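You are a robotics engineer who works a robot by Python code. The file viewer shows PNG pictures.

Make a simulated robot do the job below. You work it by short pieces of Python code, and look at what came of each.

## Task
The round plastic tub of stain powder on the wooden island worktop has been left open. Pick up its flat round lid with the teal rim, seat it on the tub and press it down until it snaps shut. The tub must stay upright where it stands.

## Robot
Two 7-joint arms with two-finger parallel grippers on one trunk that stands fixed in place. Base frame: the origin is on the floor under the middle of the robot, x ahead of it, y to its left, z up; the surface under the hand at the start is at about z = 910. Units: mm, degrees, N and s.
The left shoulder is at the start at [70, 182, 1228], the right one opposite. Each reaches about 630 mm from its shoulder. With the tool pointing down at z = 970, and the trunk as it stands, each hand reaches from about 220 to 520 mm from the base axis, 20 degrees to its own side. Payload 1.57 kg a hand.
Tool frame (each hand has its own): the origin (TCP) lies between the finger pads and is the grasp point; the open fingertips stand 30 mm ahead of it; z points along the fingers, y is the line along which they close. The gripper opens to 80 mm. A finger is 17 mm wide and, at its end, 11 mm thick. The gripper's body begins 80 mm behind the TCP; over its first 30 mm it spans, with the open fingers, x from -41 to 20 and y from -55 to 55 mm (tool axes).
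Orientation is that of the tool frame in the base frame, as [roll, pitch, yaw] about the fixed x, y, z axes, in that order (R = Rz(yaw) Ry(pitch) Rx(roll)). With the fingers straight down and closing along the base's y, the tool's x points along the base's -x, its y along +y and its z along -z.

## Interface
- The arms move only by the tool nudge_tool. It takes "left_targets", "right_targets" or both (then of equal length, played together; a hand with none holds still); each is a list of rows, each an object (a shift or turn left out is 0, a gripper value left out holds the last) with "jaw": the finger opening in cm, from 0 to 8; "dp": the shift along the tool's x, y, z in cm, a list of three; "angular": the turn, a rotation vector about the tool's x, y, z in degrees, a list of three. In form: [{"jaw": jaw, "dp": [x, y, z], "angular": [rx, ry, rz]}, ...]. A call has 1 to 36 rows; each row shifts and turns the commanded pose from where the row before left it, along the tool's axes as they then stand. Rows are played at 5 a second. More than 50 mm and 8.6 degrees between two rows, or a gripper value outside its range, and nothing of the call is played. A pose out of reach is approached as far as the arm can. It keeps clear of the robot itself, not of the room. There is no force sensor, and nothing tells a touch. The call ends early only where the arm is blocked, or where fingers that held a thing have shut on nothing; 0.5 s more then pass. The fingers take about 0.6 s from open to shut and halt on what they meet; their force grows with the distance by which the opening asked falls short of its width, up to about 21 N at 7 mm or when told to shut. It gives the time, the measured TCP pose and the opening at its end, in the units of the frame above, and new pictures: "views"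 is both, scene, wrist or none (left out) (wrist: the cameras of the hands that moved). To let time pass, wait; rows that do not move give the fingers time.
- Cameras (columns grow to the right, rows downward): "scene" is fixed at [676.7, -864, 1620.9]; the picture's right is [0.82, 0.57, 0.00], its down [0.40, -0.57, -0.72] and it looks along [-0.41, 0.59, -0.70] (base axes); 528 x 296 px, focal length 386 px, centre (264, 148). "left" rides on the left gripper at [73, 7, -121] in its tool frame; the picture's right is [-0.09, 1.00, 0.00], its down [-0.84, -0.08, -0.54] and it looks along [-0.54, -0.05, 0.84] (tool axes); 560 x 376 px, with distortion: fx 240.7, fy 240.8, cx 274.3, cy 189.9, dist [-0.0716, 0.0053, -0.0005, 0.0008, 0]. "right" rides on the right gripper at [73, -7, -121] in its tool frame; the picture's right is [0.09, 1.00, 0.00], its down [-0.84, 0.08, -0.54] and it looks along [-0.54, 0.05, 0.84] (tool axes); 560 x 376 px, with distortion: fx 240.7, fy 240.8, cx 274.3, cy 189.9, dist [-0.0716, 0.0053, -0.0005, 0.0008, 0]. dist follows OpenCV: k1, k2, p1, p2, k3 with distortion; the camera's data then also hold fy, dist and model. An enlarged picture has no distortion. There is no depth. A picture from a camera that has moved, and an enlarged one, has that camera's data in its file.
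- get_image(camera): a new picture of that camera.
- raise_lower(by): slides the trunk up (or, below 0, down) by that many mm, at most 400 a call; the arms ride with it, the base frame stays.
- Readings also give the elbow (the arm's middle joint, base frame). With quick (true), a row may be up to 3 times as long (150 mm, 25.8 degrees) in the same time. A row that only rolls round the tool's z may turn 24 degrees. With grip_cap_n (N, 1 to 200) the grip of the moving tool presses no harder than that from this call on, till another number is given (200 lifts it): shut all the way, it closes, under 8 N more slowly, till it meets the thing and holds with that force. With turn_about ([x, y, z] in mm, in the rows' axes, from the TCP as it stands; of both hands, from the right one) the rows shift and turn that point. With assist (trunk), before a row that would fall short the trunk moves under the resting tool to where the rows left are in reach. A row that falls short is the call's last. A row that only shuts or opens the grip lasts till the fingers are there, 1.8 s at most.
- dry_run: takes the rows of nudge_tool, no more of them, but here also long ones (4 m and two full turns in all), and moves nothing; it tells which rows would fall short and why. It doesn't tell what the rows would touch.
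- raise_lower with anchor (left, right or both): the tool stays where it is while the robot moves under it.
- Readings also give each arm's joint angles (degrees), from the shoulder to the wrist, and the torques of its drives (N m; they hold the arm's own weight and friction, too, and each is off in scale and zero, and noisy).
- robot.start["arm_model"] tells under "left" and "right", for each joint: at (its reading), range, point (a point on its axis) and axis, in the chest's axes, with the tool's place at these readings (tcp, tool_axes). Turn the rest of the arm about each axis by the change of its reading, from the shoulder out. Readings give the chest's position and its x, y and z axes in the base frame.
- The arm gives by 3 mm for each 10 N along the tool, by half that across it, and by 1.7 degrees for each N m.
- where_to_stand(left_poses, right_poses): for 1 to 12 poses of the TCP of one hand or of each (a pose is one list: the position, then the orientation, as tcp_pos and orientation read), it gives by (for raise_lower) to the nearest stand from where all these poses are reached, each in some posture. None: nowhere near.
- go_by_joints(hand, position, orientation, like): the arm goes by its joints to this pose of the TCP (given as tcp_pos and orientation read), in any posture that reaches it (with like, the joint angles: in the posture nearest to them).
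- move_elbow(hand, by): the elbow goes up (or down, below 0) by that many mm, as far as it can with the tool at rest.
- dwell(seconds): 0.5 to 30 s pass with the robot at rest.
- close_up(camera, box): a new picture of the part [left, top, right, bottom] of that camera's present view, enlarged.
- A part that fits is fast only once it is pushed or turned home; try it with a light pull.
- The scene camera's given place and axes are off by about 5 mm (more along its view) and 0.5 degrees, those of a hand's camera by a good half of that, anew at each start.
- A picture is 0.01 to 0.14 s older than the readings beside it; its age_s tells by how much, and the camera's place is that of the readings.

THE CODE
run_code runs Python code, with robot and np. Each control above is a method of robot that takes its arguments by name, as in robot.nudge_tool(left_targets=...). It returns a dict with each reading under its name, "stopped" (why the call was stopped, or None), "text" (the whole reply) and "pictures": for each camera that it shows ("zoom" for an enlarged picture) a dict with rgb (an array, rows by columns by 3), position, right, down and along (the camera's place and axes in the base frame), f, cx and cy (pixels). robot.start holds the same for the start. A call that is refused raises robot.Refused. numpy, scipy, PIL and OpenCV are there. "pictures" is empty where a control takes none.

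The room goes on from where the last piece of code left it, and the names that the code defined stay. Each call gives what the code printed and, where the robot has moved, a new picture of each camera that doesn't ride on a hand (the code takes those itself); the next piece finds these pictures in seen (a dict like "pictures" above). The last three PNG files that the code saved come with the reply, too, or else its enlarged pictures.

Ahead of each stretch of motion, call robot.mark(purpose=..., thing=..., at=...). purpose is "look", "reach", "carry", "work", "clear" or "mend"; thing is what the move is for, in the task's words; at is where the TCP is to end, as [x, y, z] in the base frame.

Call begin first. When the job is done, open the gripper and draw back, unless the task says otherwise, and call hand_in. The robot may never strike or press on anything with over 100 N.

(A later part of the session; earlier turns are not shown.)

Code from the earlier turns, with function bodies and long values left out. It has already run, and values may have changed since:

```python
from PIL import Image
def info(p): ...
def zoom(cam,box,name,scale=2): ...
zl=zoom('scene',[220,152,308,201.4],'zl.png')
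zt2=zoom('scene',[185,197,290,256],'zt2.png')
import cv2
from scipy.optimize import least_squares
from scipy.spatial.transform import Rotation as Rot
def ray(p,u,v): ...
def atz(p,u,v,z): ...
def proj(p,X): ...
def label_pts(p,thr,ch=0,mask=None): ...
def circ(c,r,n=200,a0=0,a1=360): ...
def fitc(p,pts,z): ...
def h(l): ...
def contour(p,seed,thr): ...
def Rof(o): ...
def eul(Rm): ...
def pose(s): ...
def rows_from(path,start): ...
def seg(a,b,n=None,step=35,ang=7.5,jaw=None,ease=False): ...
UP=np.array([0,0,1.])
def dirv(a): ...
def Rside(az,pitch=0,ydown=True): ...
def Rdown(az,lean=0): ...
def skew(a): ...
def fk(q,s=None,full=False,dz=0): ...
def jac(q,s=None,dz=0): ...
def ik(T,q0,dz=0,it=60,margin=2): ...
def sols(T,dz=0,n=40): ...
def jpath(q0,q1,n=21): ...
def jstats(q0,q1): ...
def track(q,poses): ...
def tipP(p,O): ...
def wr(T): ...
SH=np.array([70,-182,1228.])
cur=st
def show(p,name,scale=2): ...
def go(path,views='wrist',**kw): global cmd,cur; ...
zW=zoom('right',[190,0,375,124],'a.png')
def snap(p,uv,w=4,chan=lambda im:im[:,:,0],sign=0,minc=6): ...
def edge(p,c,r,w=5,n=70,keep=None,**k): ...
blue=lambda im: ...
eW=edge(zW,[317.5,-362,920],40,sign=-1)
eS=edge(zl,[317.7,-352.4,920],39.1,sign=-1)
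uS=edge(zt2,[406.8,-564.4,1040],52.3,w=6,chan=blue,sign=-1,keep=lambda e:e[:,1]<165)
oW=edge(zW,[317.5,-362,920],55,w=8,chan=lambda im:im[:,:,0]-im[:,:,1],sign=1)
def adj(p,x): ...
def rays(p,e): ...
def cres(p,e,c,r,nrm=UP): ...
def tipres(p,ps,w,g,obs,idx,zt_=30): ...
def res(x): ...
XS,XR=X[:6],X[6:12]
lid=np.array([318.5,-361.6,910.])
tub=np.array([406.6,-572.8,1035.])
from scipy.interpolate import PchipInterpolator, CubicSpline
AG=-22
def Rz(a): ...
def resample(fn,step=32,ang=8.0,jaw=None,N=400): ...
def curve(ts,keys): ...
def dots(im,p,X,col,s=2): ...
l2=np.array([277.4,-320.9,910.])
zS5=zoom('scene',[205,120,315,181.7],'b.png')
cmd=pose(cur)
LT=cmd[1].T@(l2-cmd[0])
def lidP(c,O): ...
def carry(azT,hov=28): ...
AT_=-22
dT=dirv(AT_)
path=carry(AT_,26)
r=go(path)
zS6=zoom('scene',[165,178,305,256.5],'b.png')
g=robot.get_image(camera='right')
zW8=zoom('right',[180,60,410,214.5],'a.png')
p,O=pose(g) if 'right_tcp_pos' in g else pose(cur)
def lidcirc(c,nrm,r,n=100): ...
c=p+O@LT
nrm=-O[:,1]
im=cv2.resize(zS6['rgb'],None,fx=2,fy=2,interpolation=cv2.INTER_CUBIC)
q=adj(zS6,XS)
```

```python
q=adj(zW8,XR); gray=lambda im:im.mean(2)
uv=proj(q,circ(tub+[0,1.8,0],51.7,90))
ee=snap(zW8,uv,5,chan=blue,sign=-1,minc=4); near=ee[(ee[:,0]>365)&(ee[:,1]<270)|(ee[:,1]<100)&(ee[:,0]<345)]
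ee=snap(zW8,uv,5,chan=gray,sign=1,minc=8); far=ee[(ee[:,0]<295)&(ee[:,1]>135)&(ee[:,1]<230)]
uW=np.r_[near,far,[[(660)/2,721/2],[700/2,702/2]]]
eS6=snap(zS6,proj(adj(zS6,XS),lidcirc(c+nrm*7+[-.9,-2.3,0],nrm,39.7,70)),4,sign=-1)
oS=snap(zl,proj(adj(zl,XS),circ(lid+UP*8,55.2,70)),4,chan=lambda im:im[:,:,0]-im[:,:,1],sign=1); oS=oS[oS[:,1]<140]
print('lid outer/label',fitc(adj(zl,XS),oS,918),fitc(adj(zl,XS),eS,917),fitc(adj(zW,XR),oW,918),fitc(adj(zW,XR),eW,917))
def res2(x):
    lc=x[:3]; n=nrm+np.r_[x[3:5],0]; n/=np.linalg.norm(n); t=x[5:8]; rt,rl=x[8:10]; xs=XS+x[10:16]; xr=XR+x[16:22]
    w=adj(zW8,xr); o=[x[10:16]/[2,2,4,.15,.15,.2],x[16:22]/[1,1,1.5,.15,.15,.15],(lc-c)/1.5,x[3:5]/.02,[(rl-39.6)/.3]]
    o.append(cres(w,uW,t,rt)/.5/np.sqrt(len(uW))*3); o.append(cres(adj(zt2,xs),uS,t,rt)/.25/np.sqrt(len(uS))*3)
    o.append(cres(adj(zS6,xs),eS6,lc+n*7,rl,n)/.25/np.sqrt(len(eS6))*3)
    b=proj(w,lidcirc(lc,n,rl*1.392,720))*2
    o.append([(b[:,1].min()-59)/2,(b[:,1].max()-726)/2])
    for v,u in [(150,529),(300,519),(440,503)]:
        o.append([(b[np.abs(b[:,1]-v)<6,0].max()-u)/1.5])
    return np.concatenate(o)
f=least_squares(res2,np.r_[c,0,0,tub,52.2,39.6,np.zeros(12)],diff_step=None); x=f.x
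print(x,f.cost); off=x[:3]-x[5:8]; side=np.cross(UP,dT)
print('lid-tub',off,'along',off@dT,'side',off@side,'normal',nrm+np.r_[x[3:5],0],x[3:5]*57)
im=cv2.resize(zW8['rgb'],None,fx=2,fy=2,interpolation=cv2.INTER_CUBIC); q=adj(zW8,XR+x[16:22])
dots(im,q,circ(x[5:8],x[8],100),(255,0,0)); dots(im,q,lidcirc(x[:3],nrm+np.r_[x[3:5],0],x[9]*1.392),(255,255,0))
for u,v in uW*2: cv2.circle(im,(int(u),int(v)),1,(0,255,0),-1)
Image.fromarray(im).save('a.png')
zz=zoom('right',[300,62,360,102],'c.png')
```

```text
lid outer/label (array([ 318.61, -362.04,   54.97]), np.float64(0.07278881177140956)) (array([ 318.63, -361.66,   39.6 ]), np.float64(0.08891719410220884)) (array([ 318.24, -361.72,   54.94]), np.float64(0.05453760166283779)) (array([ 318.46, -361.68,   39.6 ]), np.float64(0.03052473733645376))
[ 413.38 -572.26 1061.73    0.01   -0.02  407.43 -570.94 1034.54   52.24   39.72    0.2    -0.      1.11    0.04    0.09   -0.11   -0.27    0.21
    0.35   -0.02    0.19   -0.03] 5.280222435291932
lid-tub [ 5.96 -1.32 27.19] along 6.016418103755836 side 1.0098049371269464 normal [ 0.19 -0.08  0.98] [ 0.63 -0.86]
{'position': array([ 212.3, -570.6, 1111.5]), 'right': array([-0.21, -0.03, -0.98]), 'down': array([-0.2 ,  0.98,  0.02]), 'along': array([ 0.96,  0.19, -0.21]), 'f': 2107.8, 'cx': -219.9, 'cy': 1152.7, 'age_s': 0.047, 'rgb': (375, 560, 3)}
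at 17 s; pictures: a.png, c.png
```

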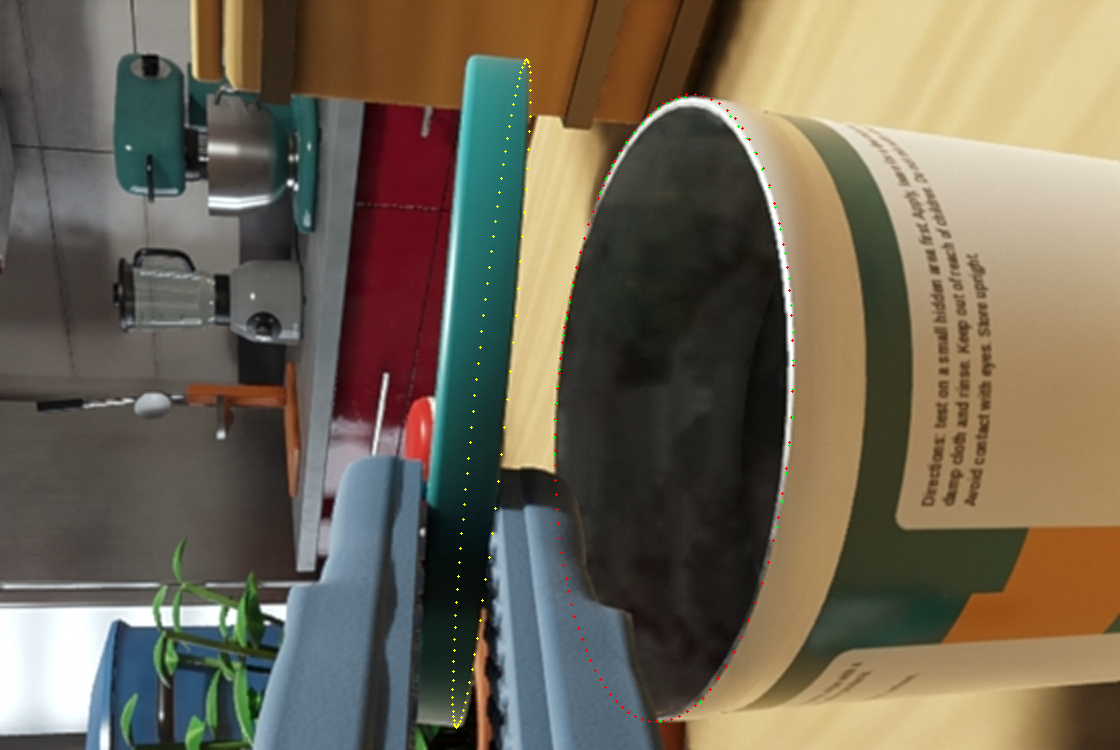

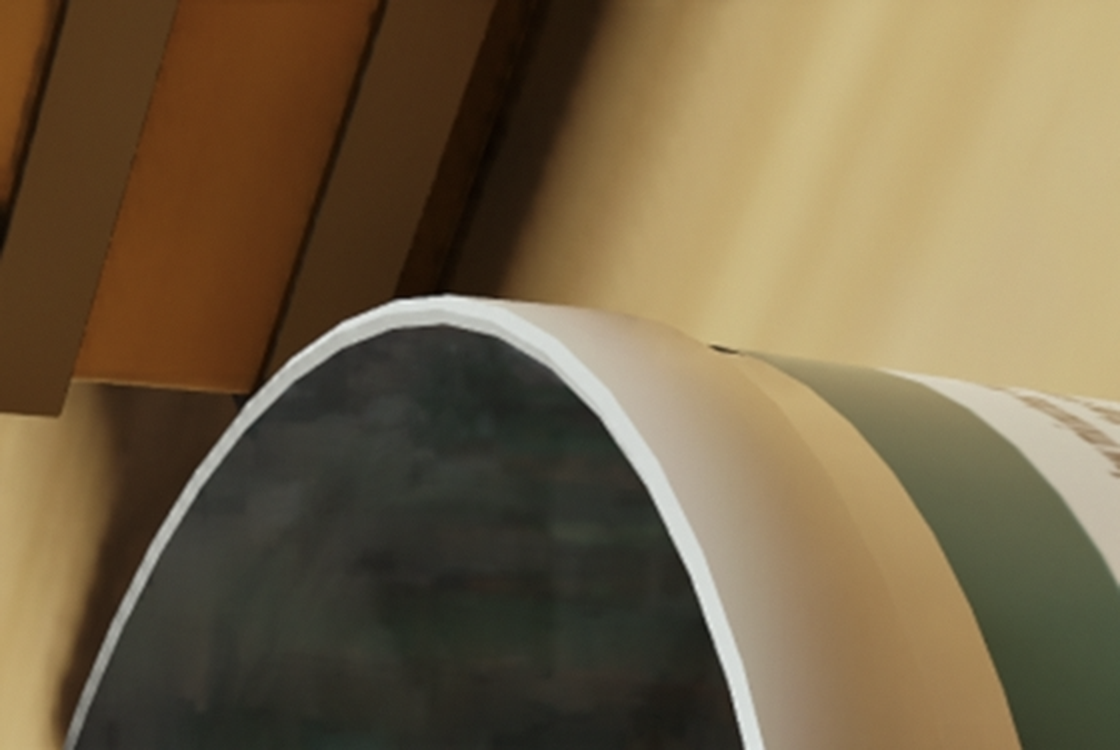

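```python
XS2=XS+x[10:16]; XR2=XR+x[16:22]; tub=x[5:8].copy(); RT=x[8]; RL=x[9]
p,O=pose(cur); LT=O.T@(x[:3]-p); n_=nrm+np.r_[x[3:5],0]; NT=O.T@n_/np.linalg.norm(n_)
cmd=(p,O)
T1=lidP(tub+dT*4+UP*6.5,O)
robot.mark(purpose='carry',thing='lid',at=T1[0].tolist())
r=go(seg(cmd,T1,n=4,ease=True)); s6=r
def check(c=None,n=None):
    global zA,zB
    p,O=pose(cur)
    if c is None: c=p+O@LT; n=O@NT
    print('offset',(c-tub)@dT,(c-tub)@side,(c-tub)[2])
    zA=robot.close_up(camera='right',box=[180,60,410,214.5])['pictures']['zoom']; zB=robot.close_up(camera='scene',box=[165,188,305,266.5])['pictures']['zoom']
    im=cv2.resize(zA['rgb'],None,fx=2,fy=2,interpolation=cv2.INTER_CUBIC); q=adj(zA,XR2)
    dots(im,q,circ(tub,RT,60),(255,0,0)); dots(im,q,lidcirc(c,n,55.2,60),(255,255,0)); Image.fromarray(im).save('a.png')
    im=cv2.resize(zB['rgb'],None,fx=2,fy=2,interpolation=cv2.INTER_CUBIC); q=adj(zB,XS2)
    dots(im,q,circ(tub,RT,60),(255,0,0)); dots(im,q,lidcirc(c+n*7,n,RL,60),(255,0,255)); Image.fromarray(im).save('b.png')
check()
```

```text
stopped None pos [ 348.4 -547.3 1060.5] err [ 1.35 -1.22  1.39] rot err [ 0.47  0.35 -0.  ] w 8.7
q [143.0, 63.4, 129.7, 92.5, 124.3, 68.3, -74.5] tau [2.59, -7.23, 0.63, -1.78, 0.18, 0.58, 0.03] elbow [130.6, -382.9, 1286.4] chest [2.8, -4.1, 1229.0]
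offset 5.546064525606498 -0.5328967346757182 7.281024963960817
at 18 s; pictures: scene, a.png, b.png
```

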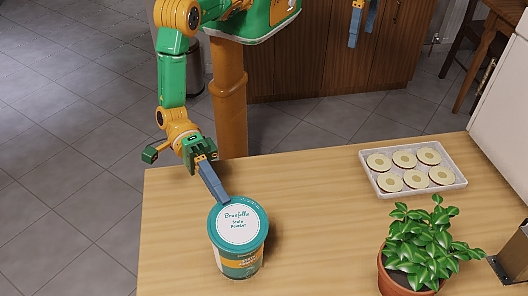

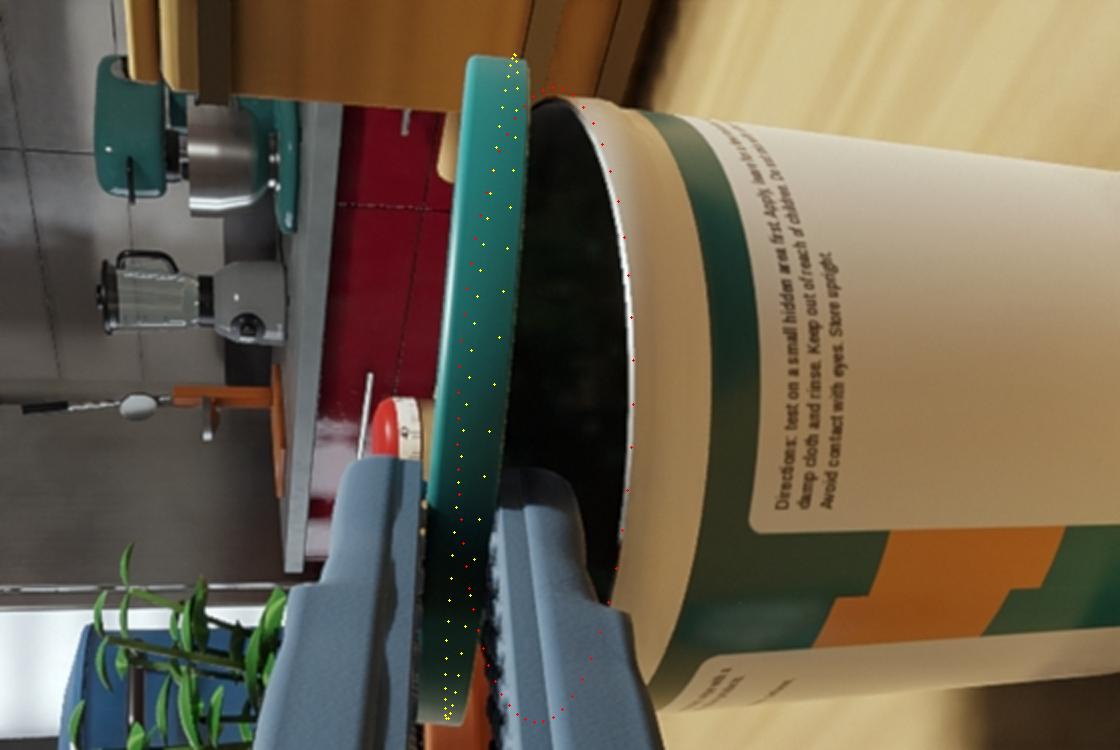

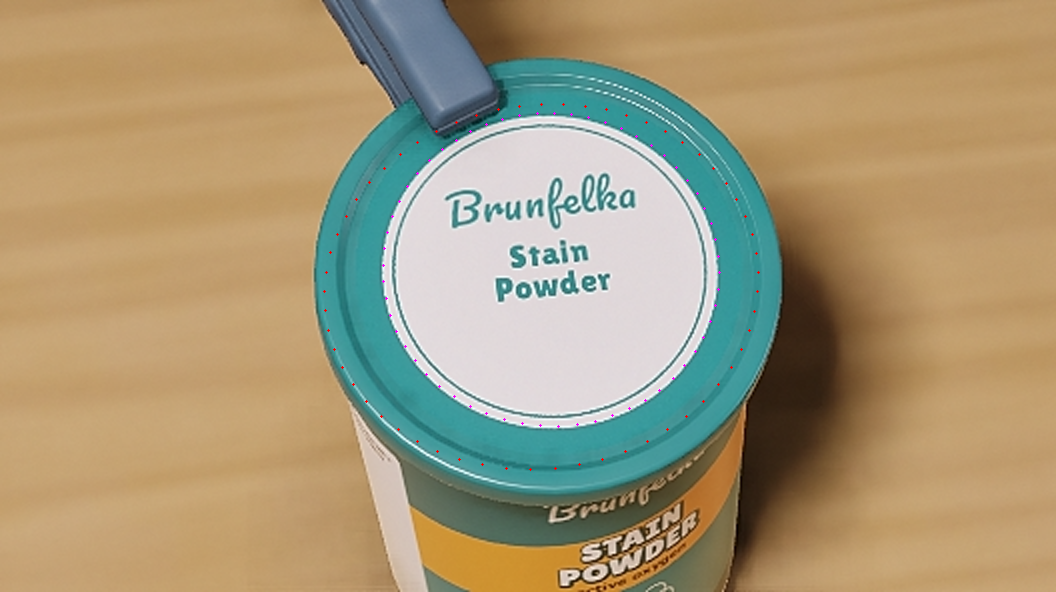

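```python
def camA(q): return np.array([q['right'],q['down'],q['along']]).T
q8=adj(zW8,XR2); LC=camA(q8).T@(x[:3]-q8['position']); NC=camA(q8).T@n_/np.linalg.norm(n_)
qA=adj(zA,XR2); cN=qA['position']+camA(qA)@LC; nN=camA(qA)@NC
ee=snap(zA,proj(qA,circ(tub,RT,120)),5,chan=blue,sign=-1,minc=4); ee=ee[(ee[:,0]>298)&(ee[:,1]<270)&(ee[:,1]>70)]
eB=snap(zB,proj(adj(zB,XS2),lidcirc(cN+nN*7,nN,RL,70)),4,sign=-1)
def r3(y):
    t=tub+y[:3]; l=cN-y[:3]
    return np.r_[cres(qA,ee,t,RT)/.5/np.sqrt(len(ee))*3,cres(adj(zB,XS2),eB,l+nN*7,RL,nN)/.25/np.sqrt(len(eB))*3,(proj(qA,circ(t,RT,720))[:,1].min()*2-95)/2,y/3]
y=least_squares(r3,np.zeros(3)).x; o=cN-y-tub
print(y,'along',o@dT,'side',o@side,'h',o[2],'tilt',np.degrees(nN@dT),np.degrees(nN@side))
zz=zoom('right',[255,140,330,190],'c.png')
```

```text
[-0.79  0.99  0.14] along 5.007320111613156 side -0.6749927702601946 h 5.732898614555779 tilt 11.969070131704083 -0.49529195115750535
{'position': array([ 210.2, -570.8, 1091.2]), 'right': array([-0.21, -0.02, -0.98]), 'down': array([-0.19,  0.98,  0.03]), 'along': array([ 0.96,  0.19, -0.21]), 'f': 1788.9, 'cx': 143.7, 'cy': 373.7, 'age_s': 0.051, 'rgb': (375, 560, 3)}
at 18 s; pictures: c.png
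```

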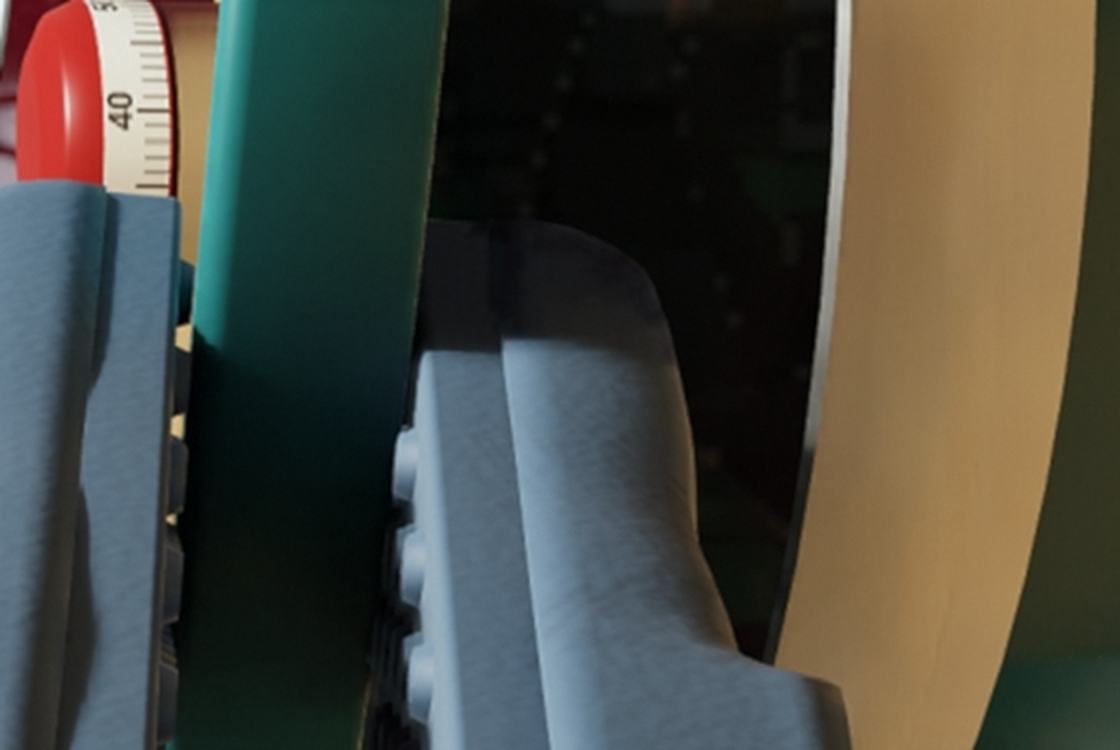

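```python
p,O=cmd
a=p-dT*1.5+side*0.5
out=-dT*np.cos(np.radians(6))+UP*np.sin(np.radians(6))
path=[(a,O,None),(a,O,1.5)]+[(a+out*s,O,None) for s in (3,6.5,10,13.5,17,21,26,32)]
robot.mark(purpose='clear',thing='lid',at=path[-1][0].tolist())
r=go(path); s7=r
check(tub-UP*3,UP)
```

```text
stopped None pos [ 316.5 -534.2 1064.4] err [ 0.16 -1.07  1.94] rot err [ 0.22  0.02 -0.  ] w 14.8
q [144.8, 61.3, 120.7, 100.4, 124.3, 77.9, -75.3] tau [1.71, -5.95, 0.6, -1.99, 0.26, 0.51, 0.01] elbow [132.5, -380.8, 1293.6] chest [2.4, -3.8, 1229.1]
offset 0.0 0.0 -3.0
at 20 s; pictures: scene, a.png, b.png
```

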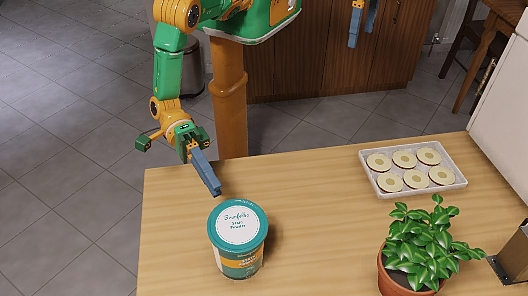

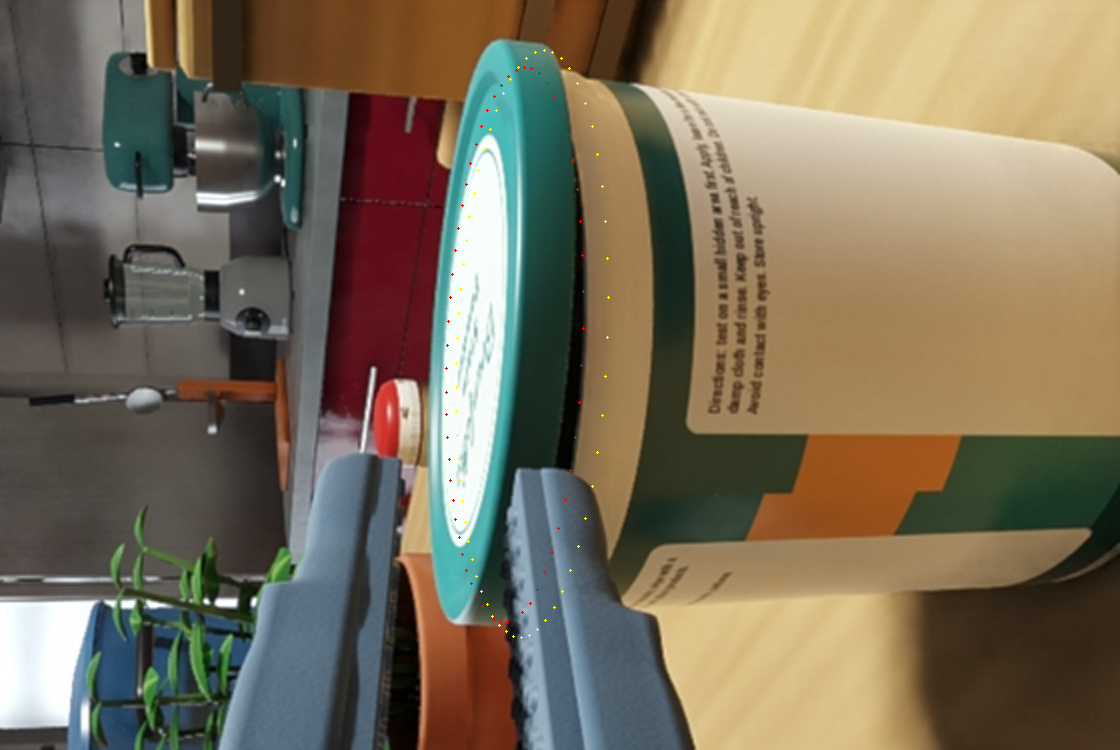

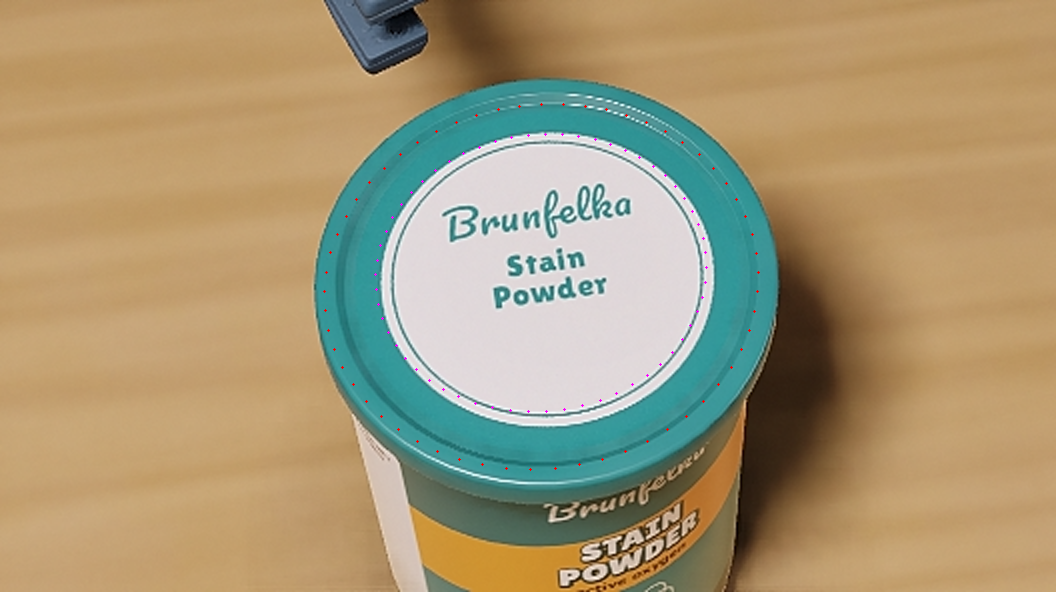

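```python
def fitlid(c0,n0,wbox=[240,62,380,196],verbose=True,extra=None):
    global zA,zB,eB,eA
    zB=robot.close_up(camera='scene',box=[185,194,290,253])['pictures']['zoom']; qB=adj(zB,XS2)
    eB=contour(zB,(264,185),140); el=cv2.fitEllipse(eB.astype(np.float32))
    t=np.linspace(0,2*np.pi,90); a=np.radians(el[2]); M=np.array([[np.cos(a),-np.sin(a)],[np.sin(a),np.cos(a)]])
    eB=snap(zB,np.c_[el[1][0]/2*np.cos(t),el[1][1]/2*np.sin(t)]@M.T+el[0],2.5,sign=-1)
    for hh in (-6,-4,-2,0):
        def rr(y):
            n=np.r_[y[2:4],1]; n/=np.linalg.norm(n); return cres(qB,eB,tub+np.r_[y[:2],hh]+n*7,y[4],n)
        f=least_squares(rr,[0,0,0,0,RL]); y=f.x
        print('h',hh,'along %.1f side %.1f tilt %.1f %.1f r %.2f sd %.2f'%(y[:2]@dT[:2],y[:2]@side[:2],np.degrees(y[2:4]@dT[:2]),np.degrees(y[2:4]@side[:2]),y[4],f.fun.std()))
fitlid(tub,UP)
zz=zoom('right',[235,125,345,199],'c.png')
zz2=zoom('right',[240,58,350,132],'a.png')
show(zB,'b.png')
```

```text
h -6 along 0.1 side 1.3 tilt 5.1 -0.5 r 40.01 sd 0.05
h -4 along 1.4 side 0.7 tilt 5.1 -0.5 r 39.88 sd 0.05
h -2 along 2.6 side 0.1 tilt 5.1 -0.5 r 39.74 sd 0.05
h 0 along 3.8 side -0.5 tilt 5.1 -0.5 r 39.60 sd 0.05
{'position': array([ 178.4, -559.2, 1093.7]), 'right': array([-0.21, -0.02, -0.98]), 'down': array([-0.19,  0.98,  0.02]), 'along': array([ 0.96,  0.19, -0.21]), 'f': 1210.4, 'cx': 199.7, 'cy': 329.4, 'age_s': 0.041, 'rgb': (375, 560, 3)}
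{'position': array([ 178.4, -559.2, 1093.7]), 'right': array([-0.21, -0.02, -0.98]), 'down': array([-0.19,  0.98,  0.02]), 'along': array([ 0.96,  0.19, -0.21]), 'f': 1166.3, 'cx': 176.7, 'cy': 657.0, 'age_s': 0.041, 'rgb': (375, 560, 3)}
at 20 s; pictures: c.png, a.png, b.png
```

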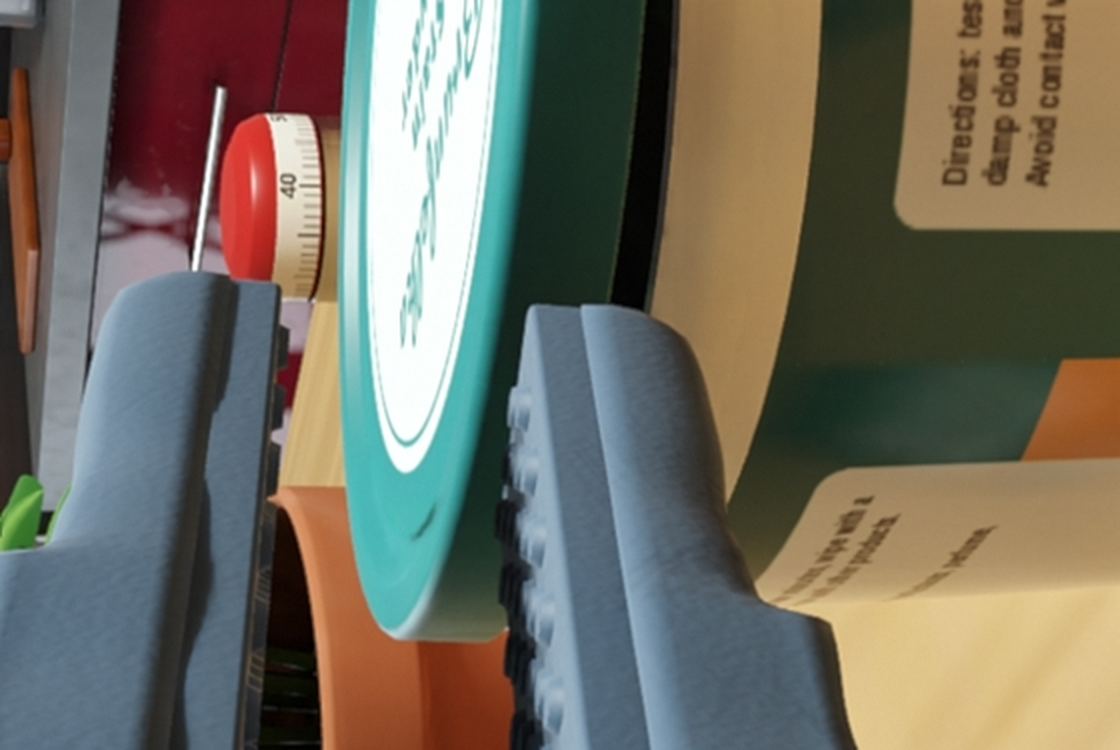

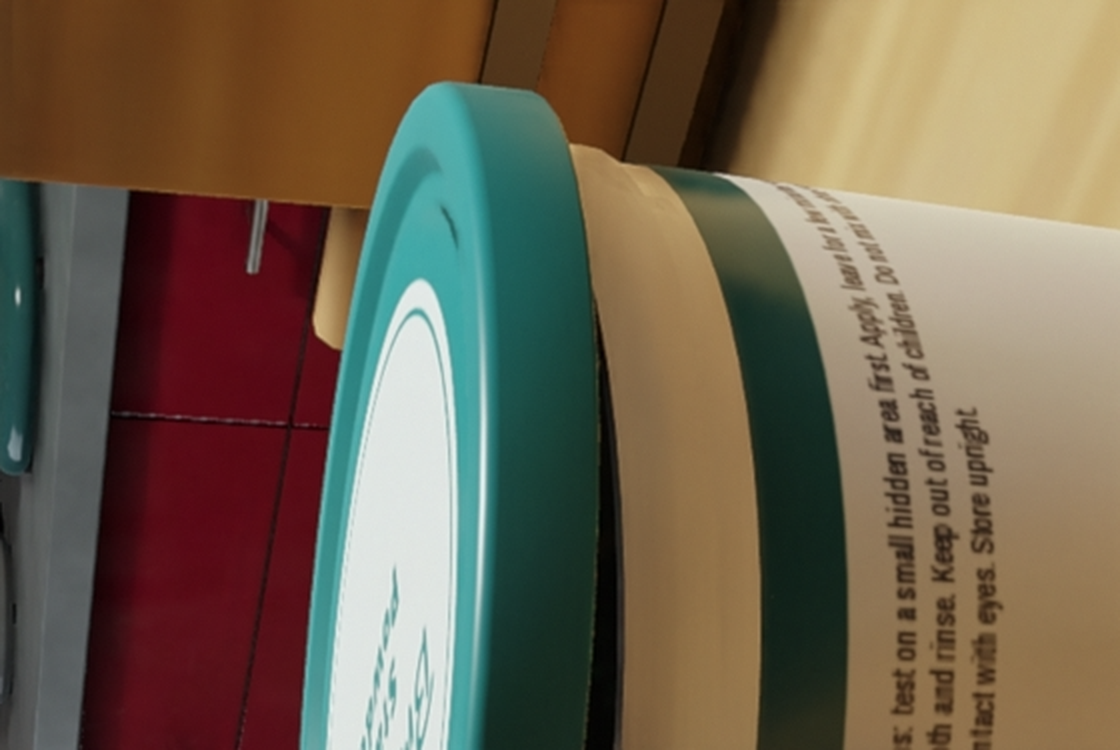

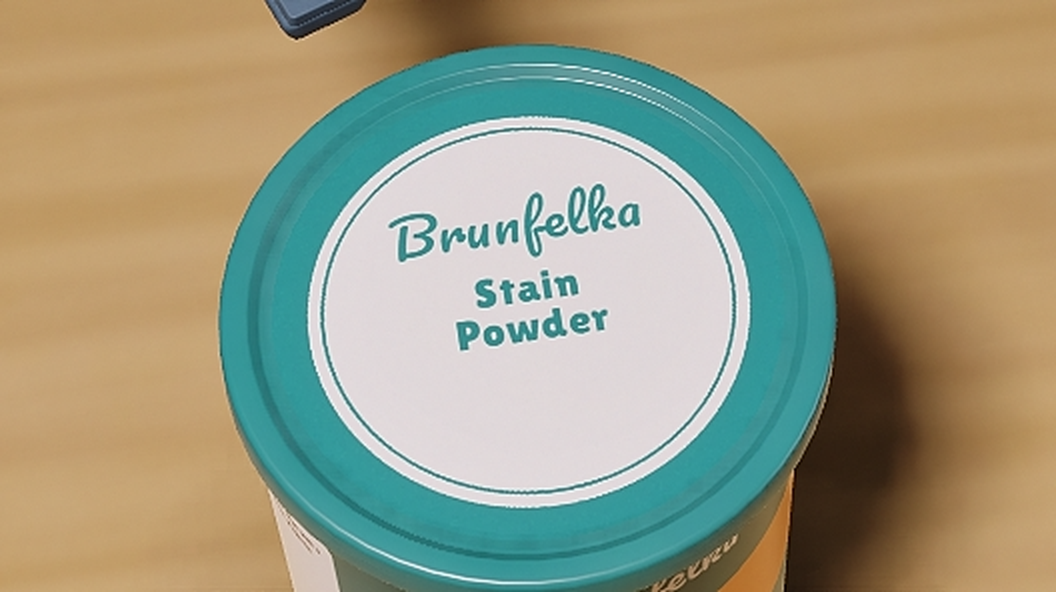

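```python
cmd=pose(cur)
def ptP(p,O,loc): return (np.array(p,float)-O@np.array(loc,float),O)
tip0=cmd[0]+30*cmd[1][:,2]; print(tip0-tub,Rot.from_matrix(Rside(AT_,11).T@cmd[1]).as_rotvec(degrees=True))
for az,pt in [(-30,38),(-30,42),(-35,42),(-40,45)]:
    OF=Rside(az,pt); dE=dirv(-26)
    E=tub+dT*3.4+dE*55+UP*1.6
    F0=ptP(E+dT*7,OF,(0,12,22)); tF=F0[0]+30*OF[:,2]
    keys=[[*tip0,AT_,11,0],[*(tip0+dT*15+UP*17),AT_-1,15,0],[*(tub+UP*46+dT*15),(AT_+az)/2,29,0],[*(tF+UP*24-dT*6),az,pt-2,0],[*tF,az,pt,0]]
    pa=resample(curve([0,.15,.5,.83,1],keys),step=20,ang=5,jaw=0.0)
    F1=ptP(E-dT*3.5,OF,(0,12,22))
    for ap,pp in [(-48,60),(-42,56)]:
        OP=Rside(ap,pp)
        rest=[F1,(F1[0]+UP*22,OF),ptP(tub+UP*20,OP,(0,10,30)),ptP(tub-UP*15,OP,(0,10,30))]
        print(az,pt,ap,pp,len(pa),np.linalg.norm(wr(F0)-SH).round(),robot.dry_run(right_targets=rows_from(pa+rest,cmd))['text'][:150])
```

```text
[-63.61  25.67  24.23] [ 0.2   0.06 -0.29]
-30 38 -48 60 10 412.0 every row is in reach
-30 38 -42 56 10 412.0 every row is in reach
-30 42 -48 60 10 421.0 every row is in reach
-30 42 -42 56 10 421.0 every row is in reach
-35 42 -48 60 10 416.0 every row is in reach
-35 42 -42 56 10 416.0 every row is in reach
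-40 45 -48 60 10 422.0 every row is in reach
-40 45 -42 56 10 422.0 every row is in reach
at 20 s; pictures: scene
```

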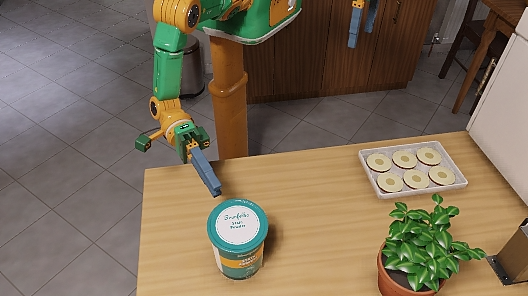

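```python
az,pt=-35,40
OF=Rside(az,pt); dE=dirv(-28)
E=tub+dT*3.4+dE*55+UP*1.6
F0=ptP(E+dT*7,OF,(0,12,22)); tF=F0[0]+30*OF[:,2]
keys=[[*tip0,AT_,11,0],[*(tip0+dT*12+UP*18),AT_-1,15,0],[*(tub+UP*48+dT*15),(AT_+az)/2,29,0],[*(tF+UP*24-dT*6),az,pt-2,0],[*tF,az,pt,0]]
pa=resample(curve([0,.15,.5,.83,1],keys),step=20,ang=5,jaw=0.0)
pa=pa[:-1]+seg(pa[-2],pa[-1],n=2)
for p,O,_ in pa:
    c=np.array([p+O@np.array(v) for v in [(0,19,30),(0,23,2),(0,55,-80)]])-tub; print(np.c_[np.hypot(*c[:,:2].T),c[:,2]].round().ravel())
robot.mark(purpose='mend',thing='lid',at=F0[0].tolist())
r=go(pa); s8=r
show(r['pictures']['right'],'w.png')
zA=zoom('right',[215,115,385,229],'a.png'); zB=zoom('scene',[165,188,305,266.5],'b.png')
```

```text
[ 65.  21.  93.  24. 181.  12.]
[ 50.  27.  78.  31. 166.  26.]
[ 33.  29.  61.  35. 149.  36.]
[ 17.  30.  44.  38. 131.  44.]
[  1.  31.  26.  41. 114.  51.]
[18. 31.  9. 42. 95. 57.]
[35. 28. 10. 40. 77. 59.]
[51. 22. 27. 35. 59. 58.]
[64. 10. 40. 24. 46. 50.]
[65.  0. 42. 15. 44. 42.]
[67. -9. 43.  6. 42. 34.]
stopped None pos [ 458.5 -595.1 1056.5] err [ 0.36  0.31 -2.98] rot err [-0.28 -0.05  0.1 ] w 0.0
q [103.9, 37.5, 131.0, 42.6, 91.7, 32.4, 24.8] tau [5.25, -2.29, -1.52, -3.11, 0.37, -0.21, 0.04] elbow [231.7, -327.2, 1252.7] chest [3.1, -3.7, 1227.7]
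{'position': array([ 342.2, -605.3, 1141.9]), 'right': array([-0.58,  0.29, -0.76]), 'down': array([0.1 , 0.95, 0.29]), 'along': array([ 0.81,  0.09, -0.58]), 'f': 777.2, 'cx': 194.2, 'cy': 247.0, 'age_s': 0.035, 'rgb': (375, 560, 3)}
{'position': array([ 676.7, -864. , 1620.9]), 'right': array([0.82, 0.57, 0.  ]), 'down': array([ 0.4 , -0.57, -0.72]), 'along': array([-0.41,  0.59, -0.7 ]), 'f': 1454.1, 'cx': 373.4, 'cy': -150.8, 'age_s': 0.068, 'rgb': (296, 528, 3)}
at 23 s; pictures: scene, w.png, a.png, b.png
```

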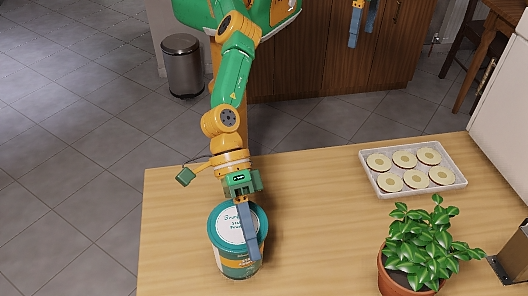

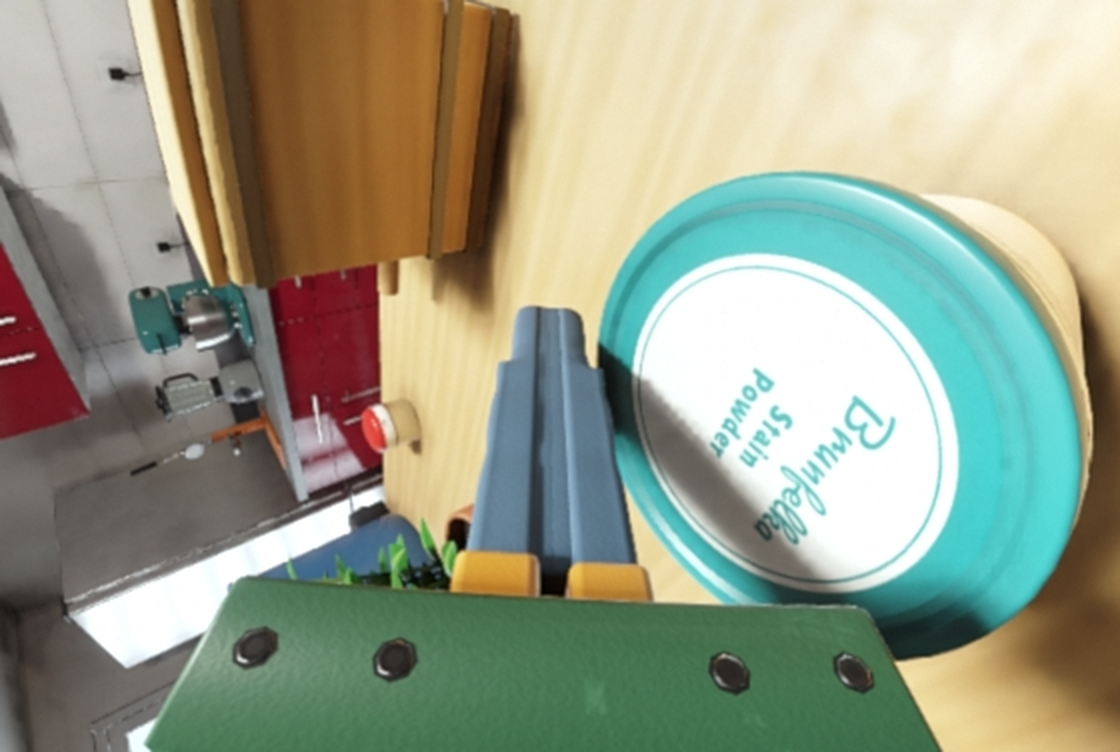

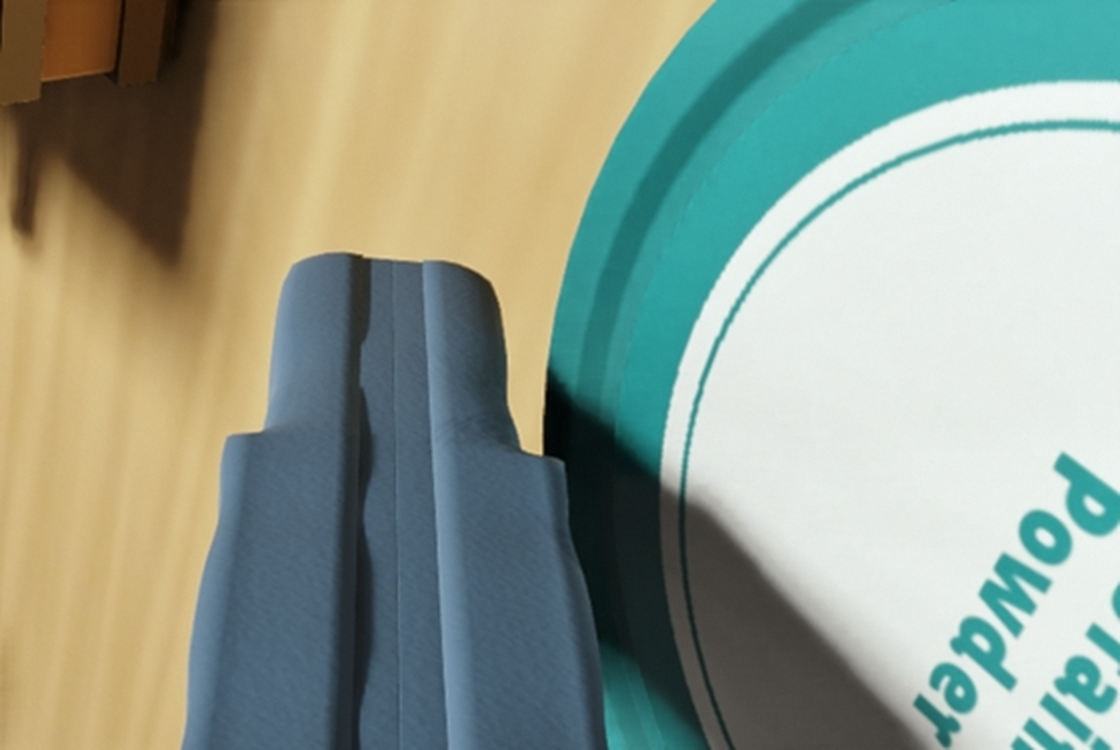

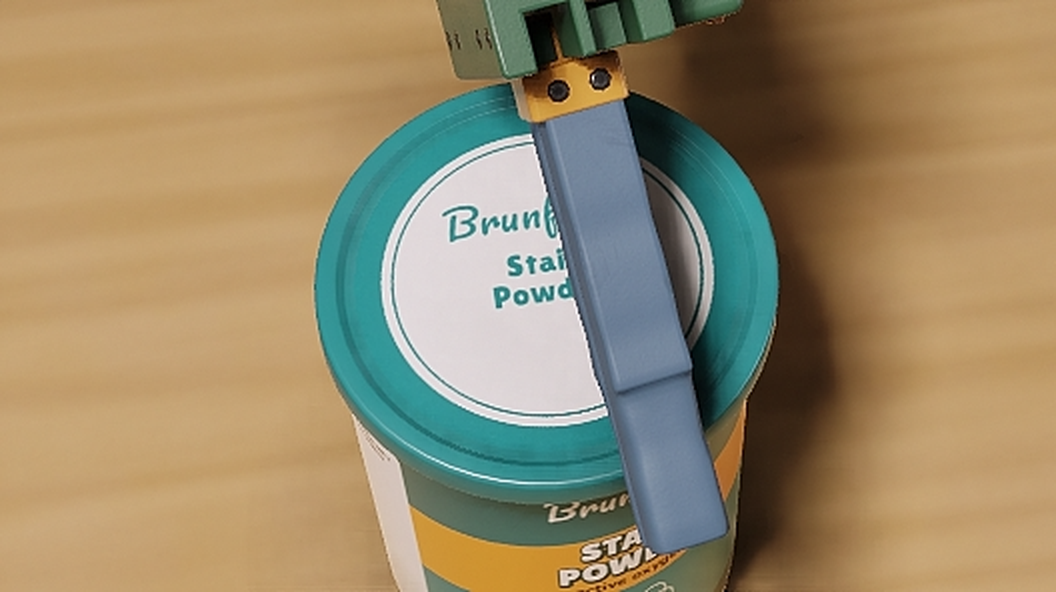

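```python
cmd=pose(cur)
F1=(cmd[0]-dT*9,cmd[1])
robot.mark(purpose='mend',thing='lid',at=F1[0].tolist())
r=go(seg(cmd,F1,n=4)); s9=r
show(r['pictures']['right'],'w.png')
zA=zoom('right',[215,115,385,229],'a.png'); zB=zoom('scene',[165,188,305,266.5],'b.png')
```

```text
stopped None pos [ 450.1 -592.6 1057.9] err [-0.06 -0.87  1.4 ] rot err [ 0.2   0.11 -0.  ] w 0.0
q [105.5, 34.6, 126.5, 49.8, 100.6, 35.0, 17.8] tau [5.1, -2.4, -1.56, -1.91, 0.34, -0.14, 0.01] elbow [236.1, -320.7, 1260.6] chest [4.2, -3.8, 1227.5]
{'position': array([ 333.9, -601.2, 1140.3]), 'right': array([-0.58,  0.29, -0.76]), 'down': array([0.1 , 0.95, 0.29]), 'along': array([ 0.81,  0.09, -0.58]), 'f': 777.2, 'cx': 194.2, 'cy': 247.0, 'age_s': 0.022, 'rgb': (375, 560, 3)}
{'position': array([ 676.7, -864. , 1620.9]), 'right': array([0.82, 0.57, 0.  ]), 'down': array([ 0.4 , -0.57, -0.72]), 'along': array([-0.41,  0.59, -0.7 ]), 'f': 1454.1, 'cx': 373.4, 'cy': -150.8, 'age_s': 0.055, 'rgb': (296, 528, 3)}
at 25 s; pictures: scene, w.png, a.png, b.png
```

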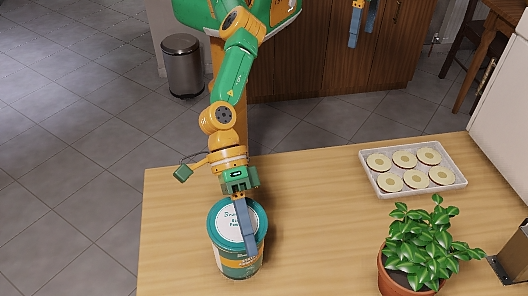

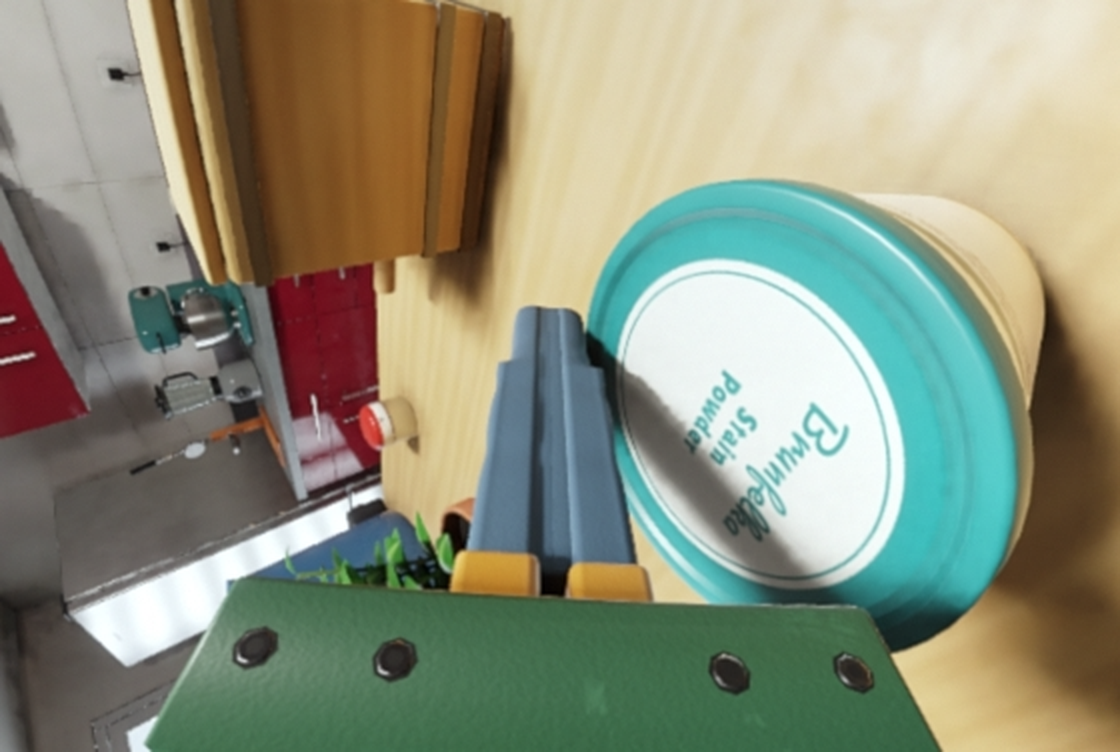

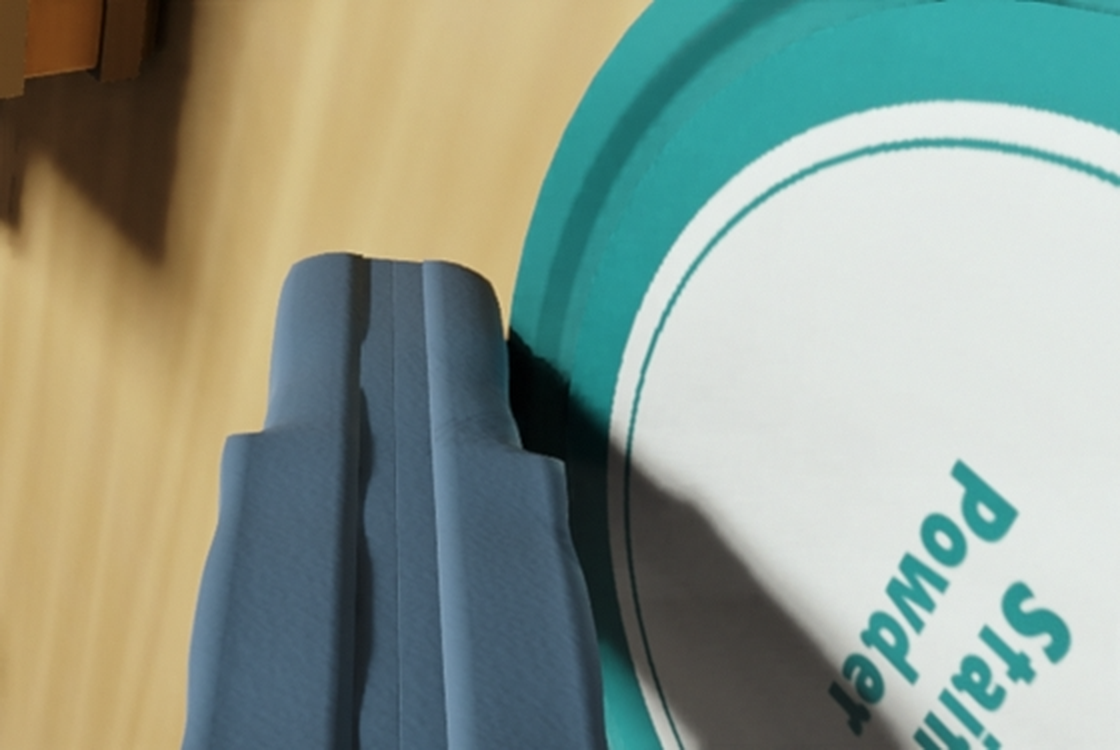

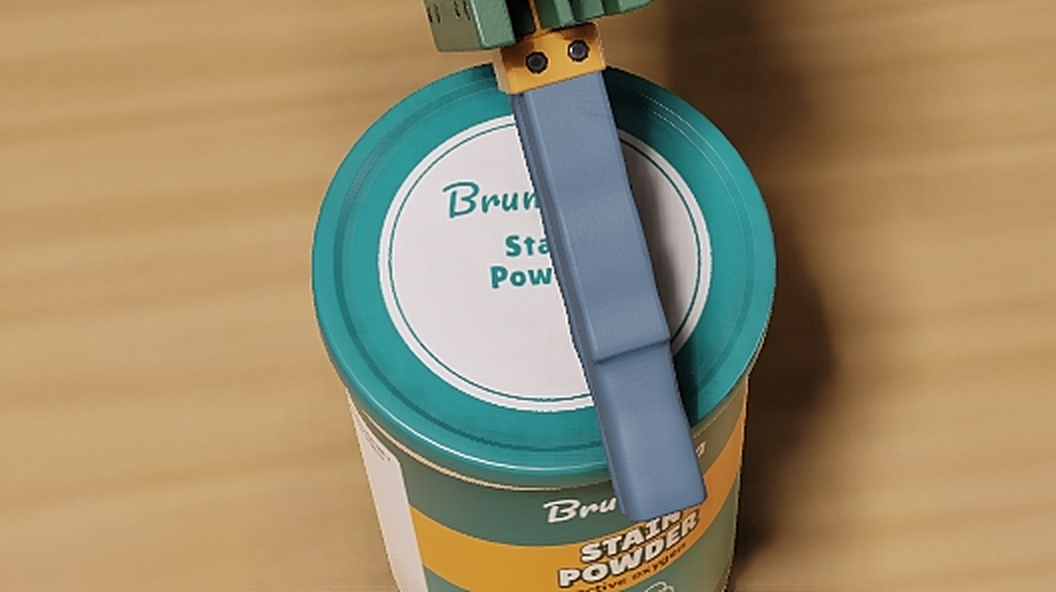

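```python
def label_edge(p,keep=None):
    im=p['rgb'].astype(float); ratio=lambda im:255*im[:,:,0]/(im[:,:,1]+1)
    ra=ratio(im); teal=(ra<150)&(im[:,:,2]<im[:,:,1]*1.12)&(im[:,:,2]>im[:,:,1]*.8)
    white=(ra>225)&(im[:,:,2]>0.88*im[:,:,0])&(im[:,:,1]>130)
    m=cv2.morphologyEx(white.astype(np.uint8),cv2.MORPH_CLOSE,np.ones((7,7),np.uint8))
    cs=max(cv2.findContours(m,cv2.RETR_EXTERNAL,cv2.CHAIN_APPROX_NONE)[0],key=cv2.contourArea)[:,0]
    td=cv2.dilate(cv2.erode(teal.astype(np.uint8),np.ones((5,5),np.uint8)),np.ones((11,11),np.uint8))
    cs=cs[td[cs[:,1],cs[:,0]]>0].astype(np.float32)+.5
    el=cv2.fitEllipse(cs); t=np.linspace(0,2*np.pi,100); a=np.radians(el[2]); M=np.array([[np.cos(a),-np.sin(a)],[np.sin(a),np.cos(a)]])
    e=snap(p,np.c_[el[1][0]/2*np.cos(t),el[1][1]/2*np.sin(t)]@M.T+el[0],3,sign=-1,minc=30)
    return e
def lidpose(wbox=[260,70,560,330],save=True):
    global zA,zB
    zA=robot.close_up(camera='right',box=wbox)['pictures']['zoom']; zB=robot.close_up(camera='scene',box=[180,192,298,258])['pictures']['zoom']
    qA,qB=adj(zA,XR2),adj(zB,XS2); eA,eB=label_edge(zA),label_edge(zB)
    def rr(y):
        n=np.r_[y[3:5],1]; n/=np.linalg.norm(n); c=tub+y[:3]+n*7
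        return np.r_[cres(qB,eB,c,RL,n)/.1,cres(qA,eA,c+y[5:8],RL,n)/.1,y[5:8]/1.]
    f=least_squares(rr,np.zeros(8),loss='soft_l1'); y=f.x
    print('along %.1f side %.1f h %.1f tilt %.1f %.1f sd %.2f'%(y[:2]@dT[:2],y[:2]@side[:2],y[2],np.degrees(y[3:5]@dT[:2]),np.degrees(y[3:5]@side[:2]),f.fun.std()),y[5:8],len(eA),len(eB))
    for hh in (-7,-5,-3,-1):
        def r2(y):
            n=np.r_[y[2:4],1]; n/=np.linalg.norm(n); return cres(qB,eB,tub+np.r_[y[:2],hh]+n*7,y[4],n)/.1
        y2=least_squares(r2,[0,0,0,0,RL],loss='soft_l1').x
        print(' scene only: h',hh,'along %.1f side %.1f tilt %.1f %.1f r %.2f'%(y2[:2]@dT[:2],y2[:2]@side[:2],np.degrees(y2[2:4]@dT[:2]),np.degrees(y2[2:4]@side[:2]),y2[4]))
    if save: show(zA,'a.png'); show(zB,'b.png')
    return y
y=lidpose()
```

```text
along -0.5 side 1.1 h 1.3 tilt 8.4 0.7 sd 0.59 [-1.76  1.1  -1.73] 86 81
 scene only: h -7 along -5.7 side 3.6 tilt 8.5 1.0 r 40.30
 scene only: h -5 along -4.4 side 3.0 tilt 8.5 1.0 r 40.17
 scene only: h -3 along -3.2 side 2.4 tilt 8.5 1.0 r 40.03
 scene only: h -1 along -1.9 side 1.7 tilt 8.5 1.0 r 39.89
at 25 s; pictures: a.png, b.png
```

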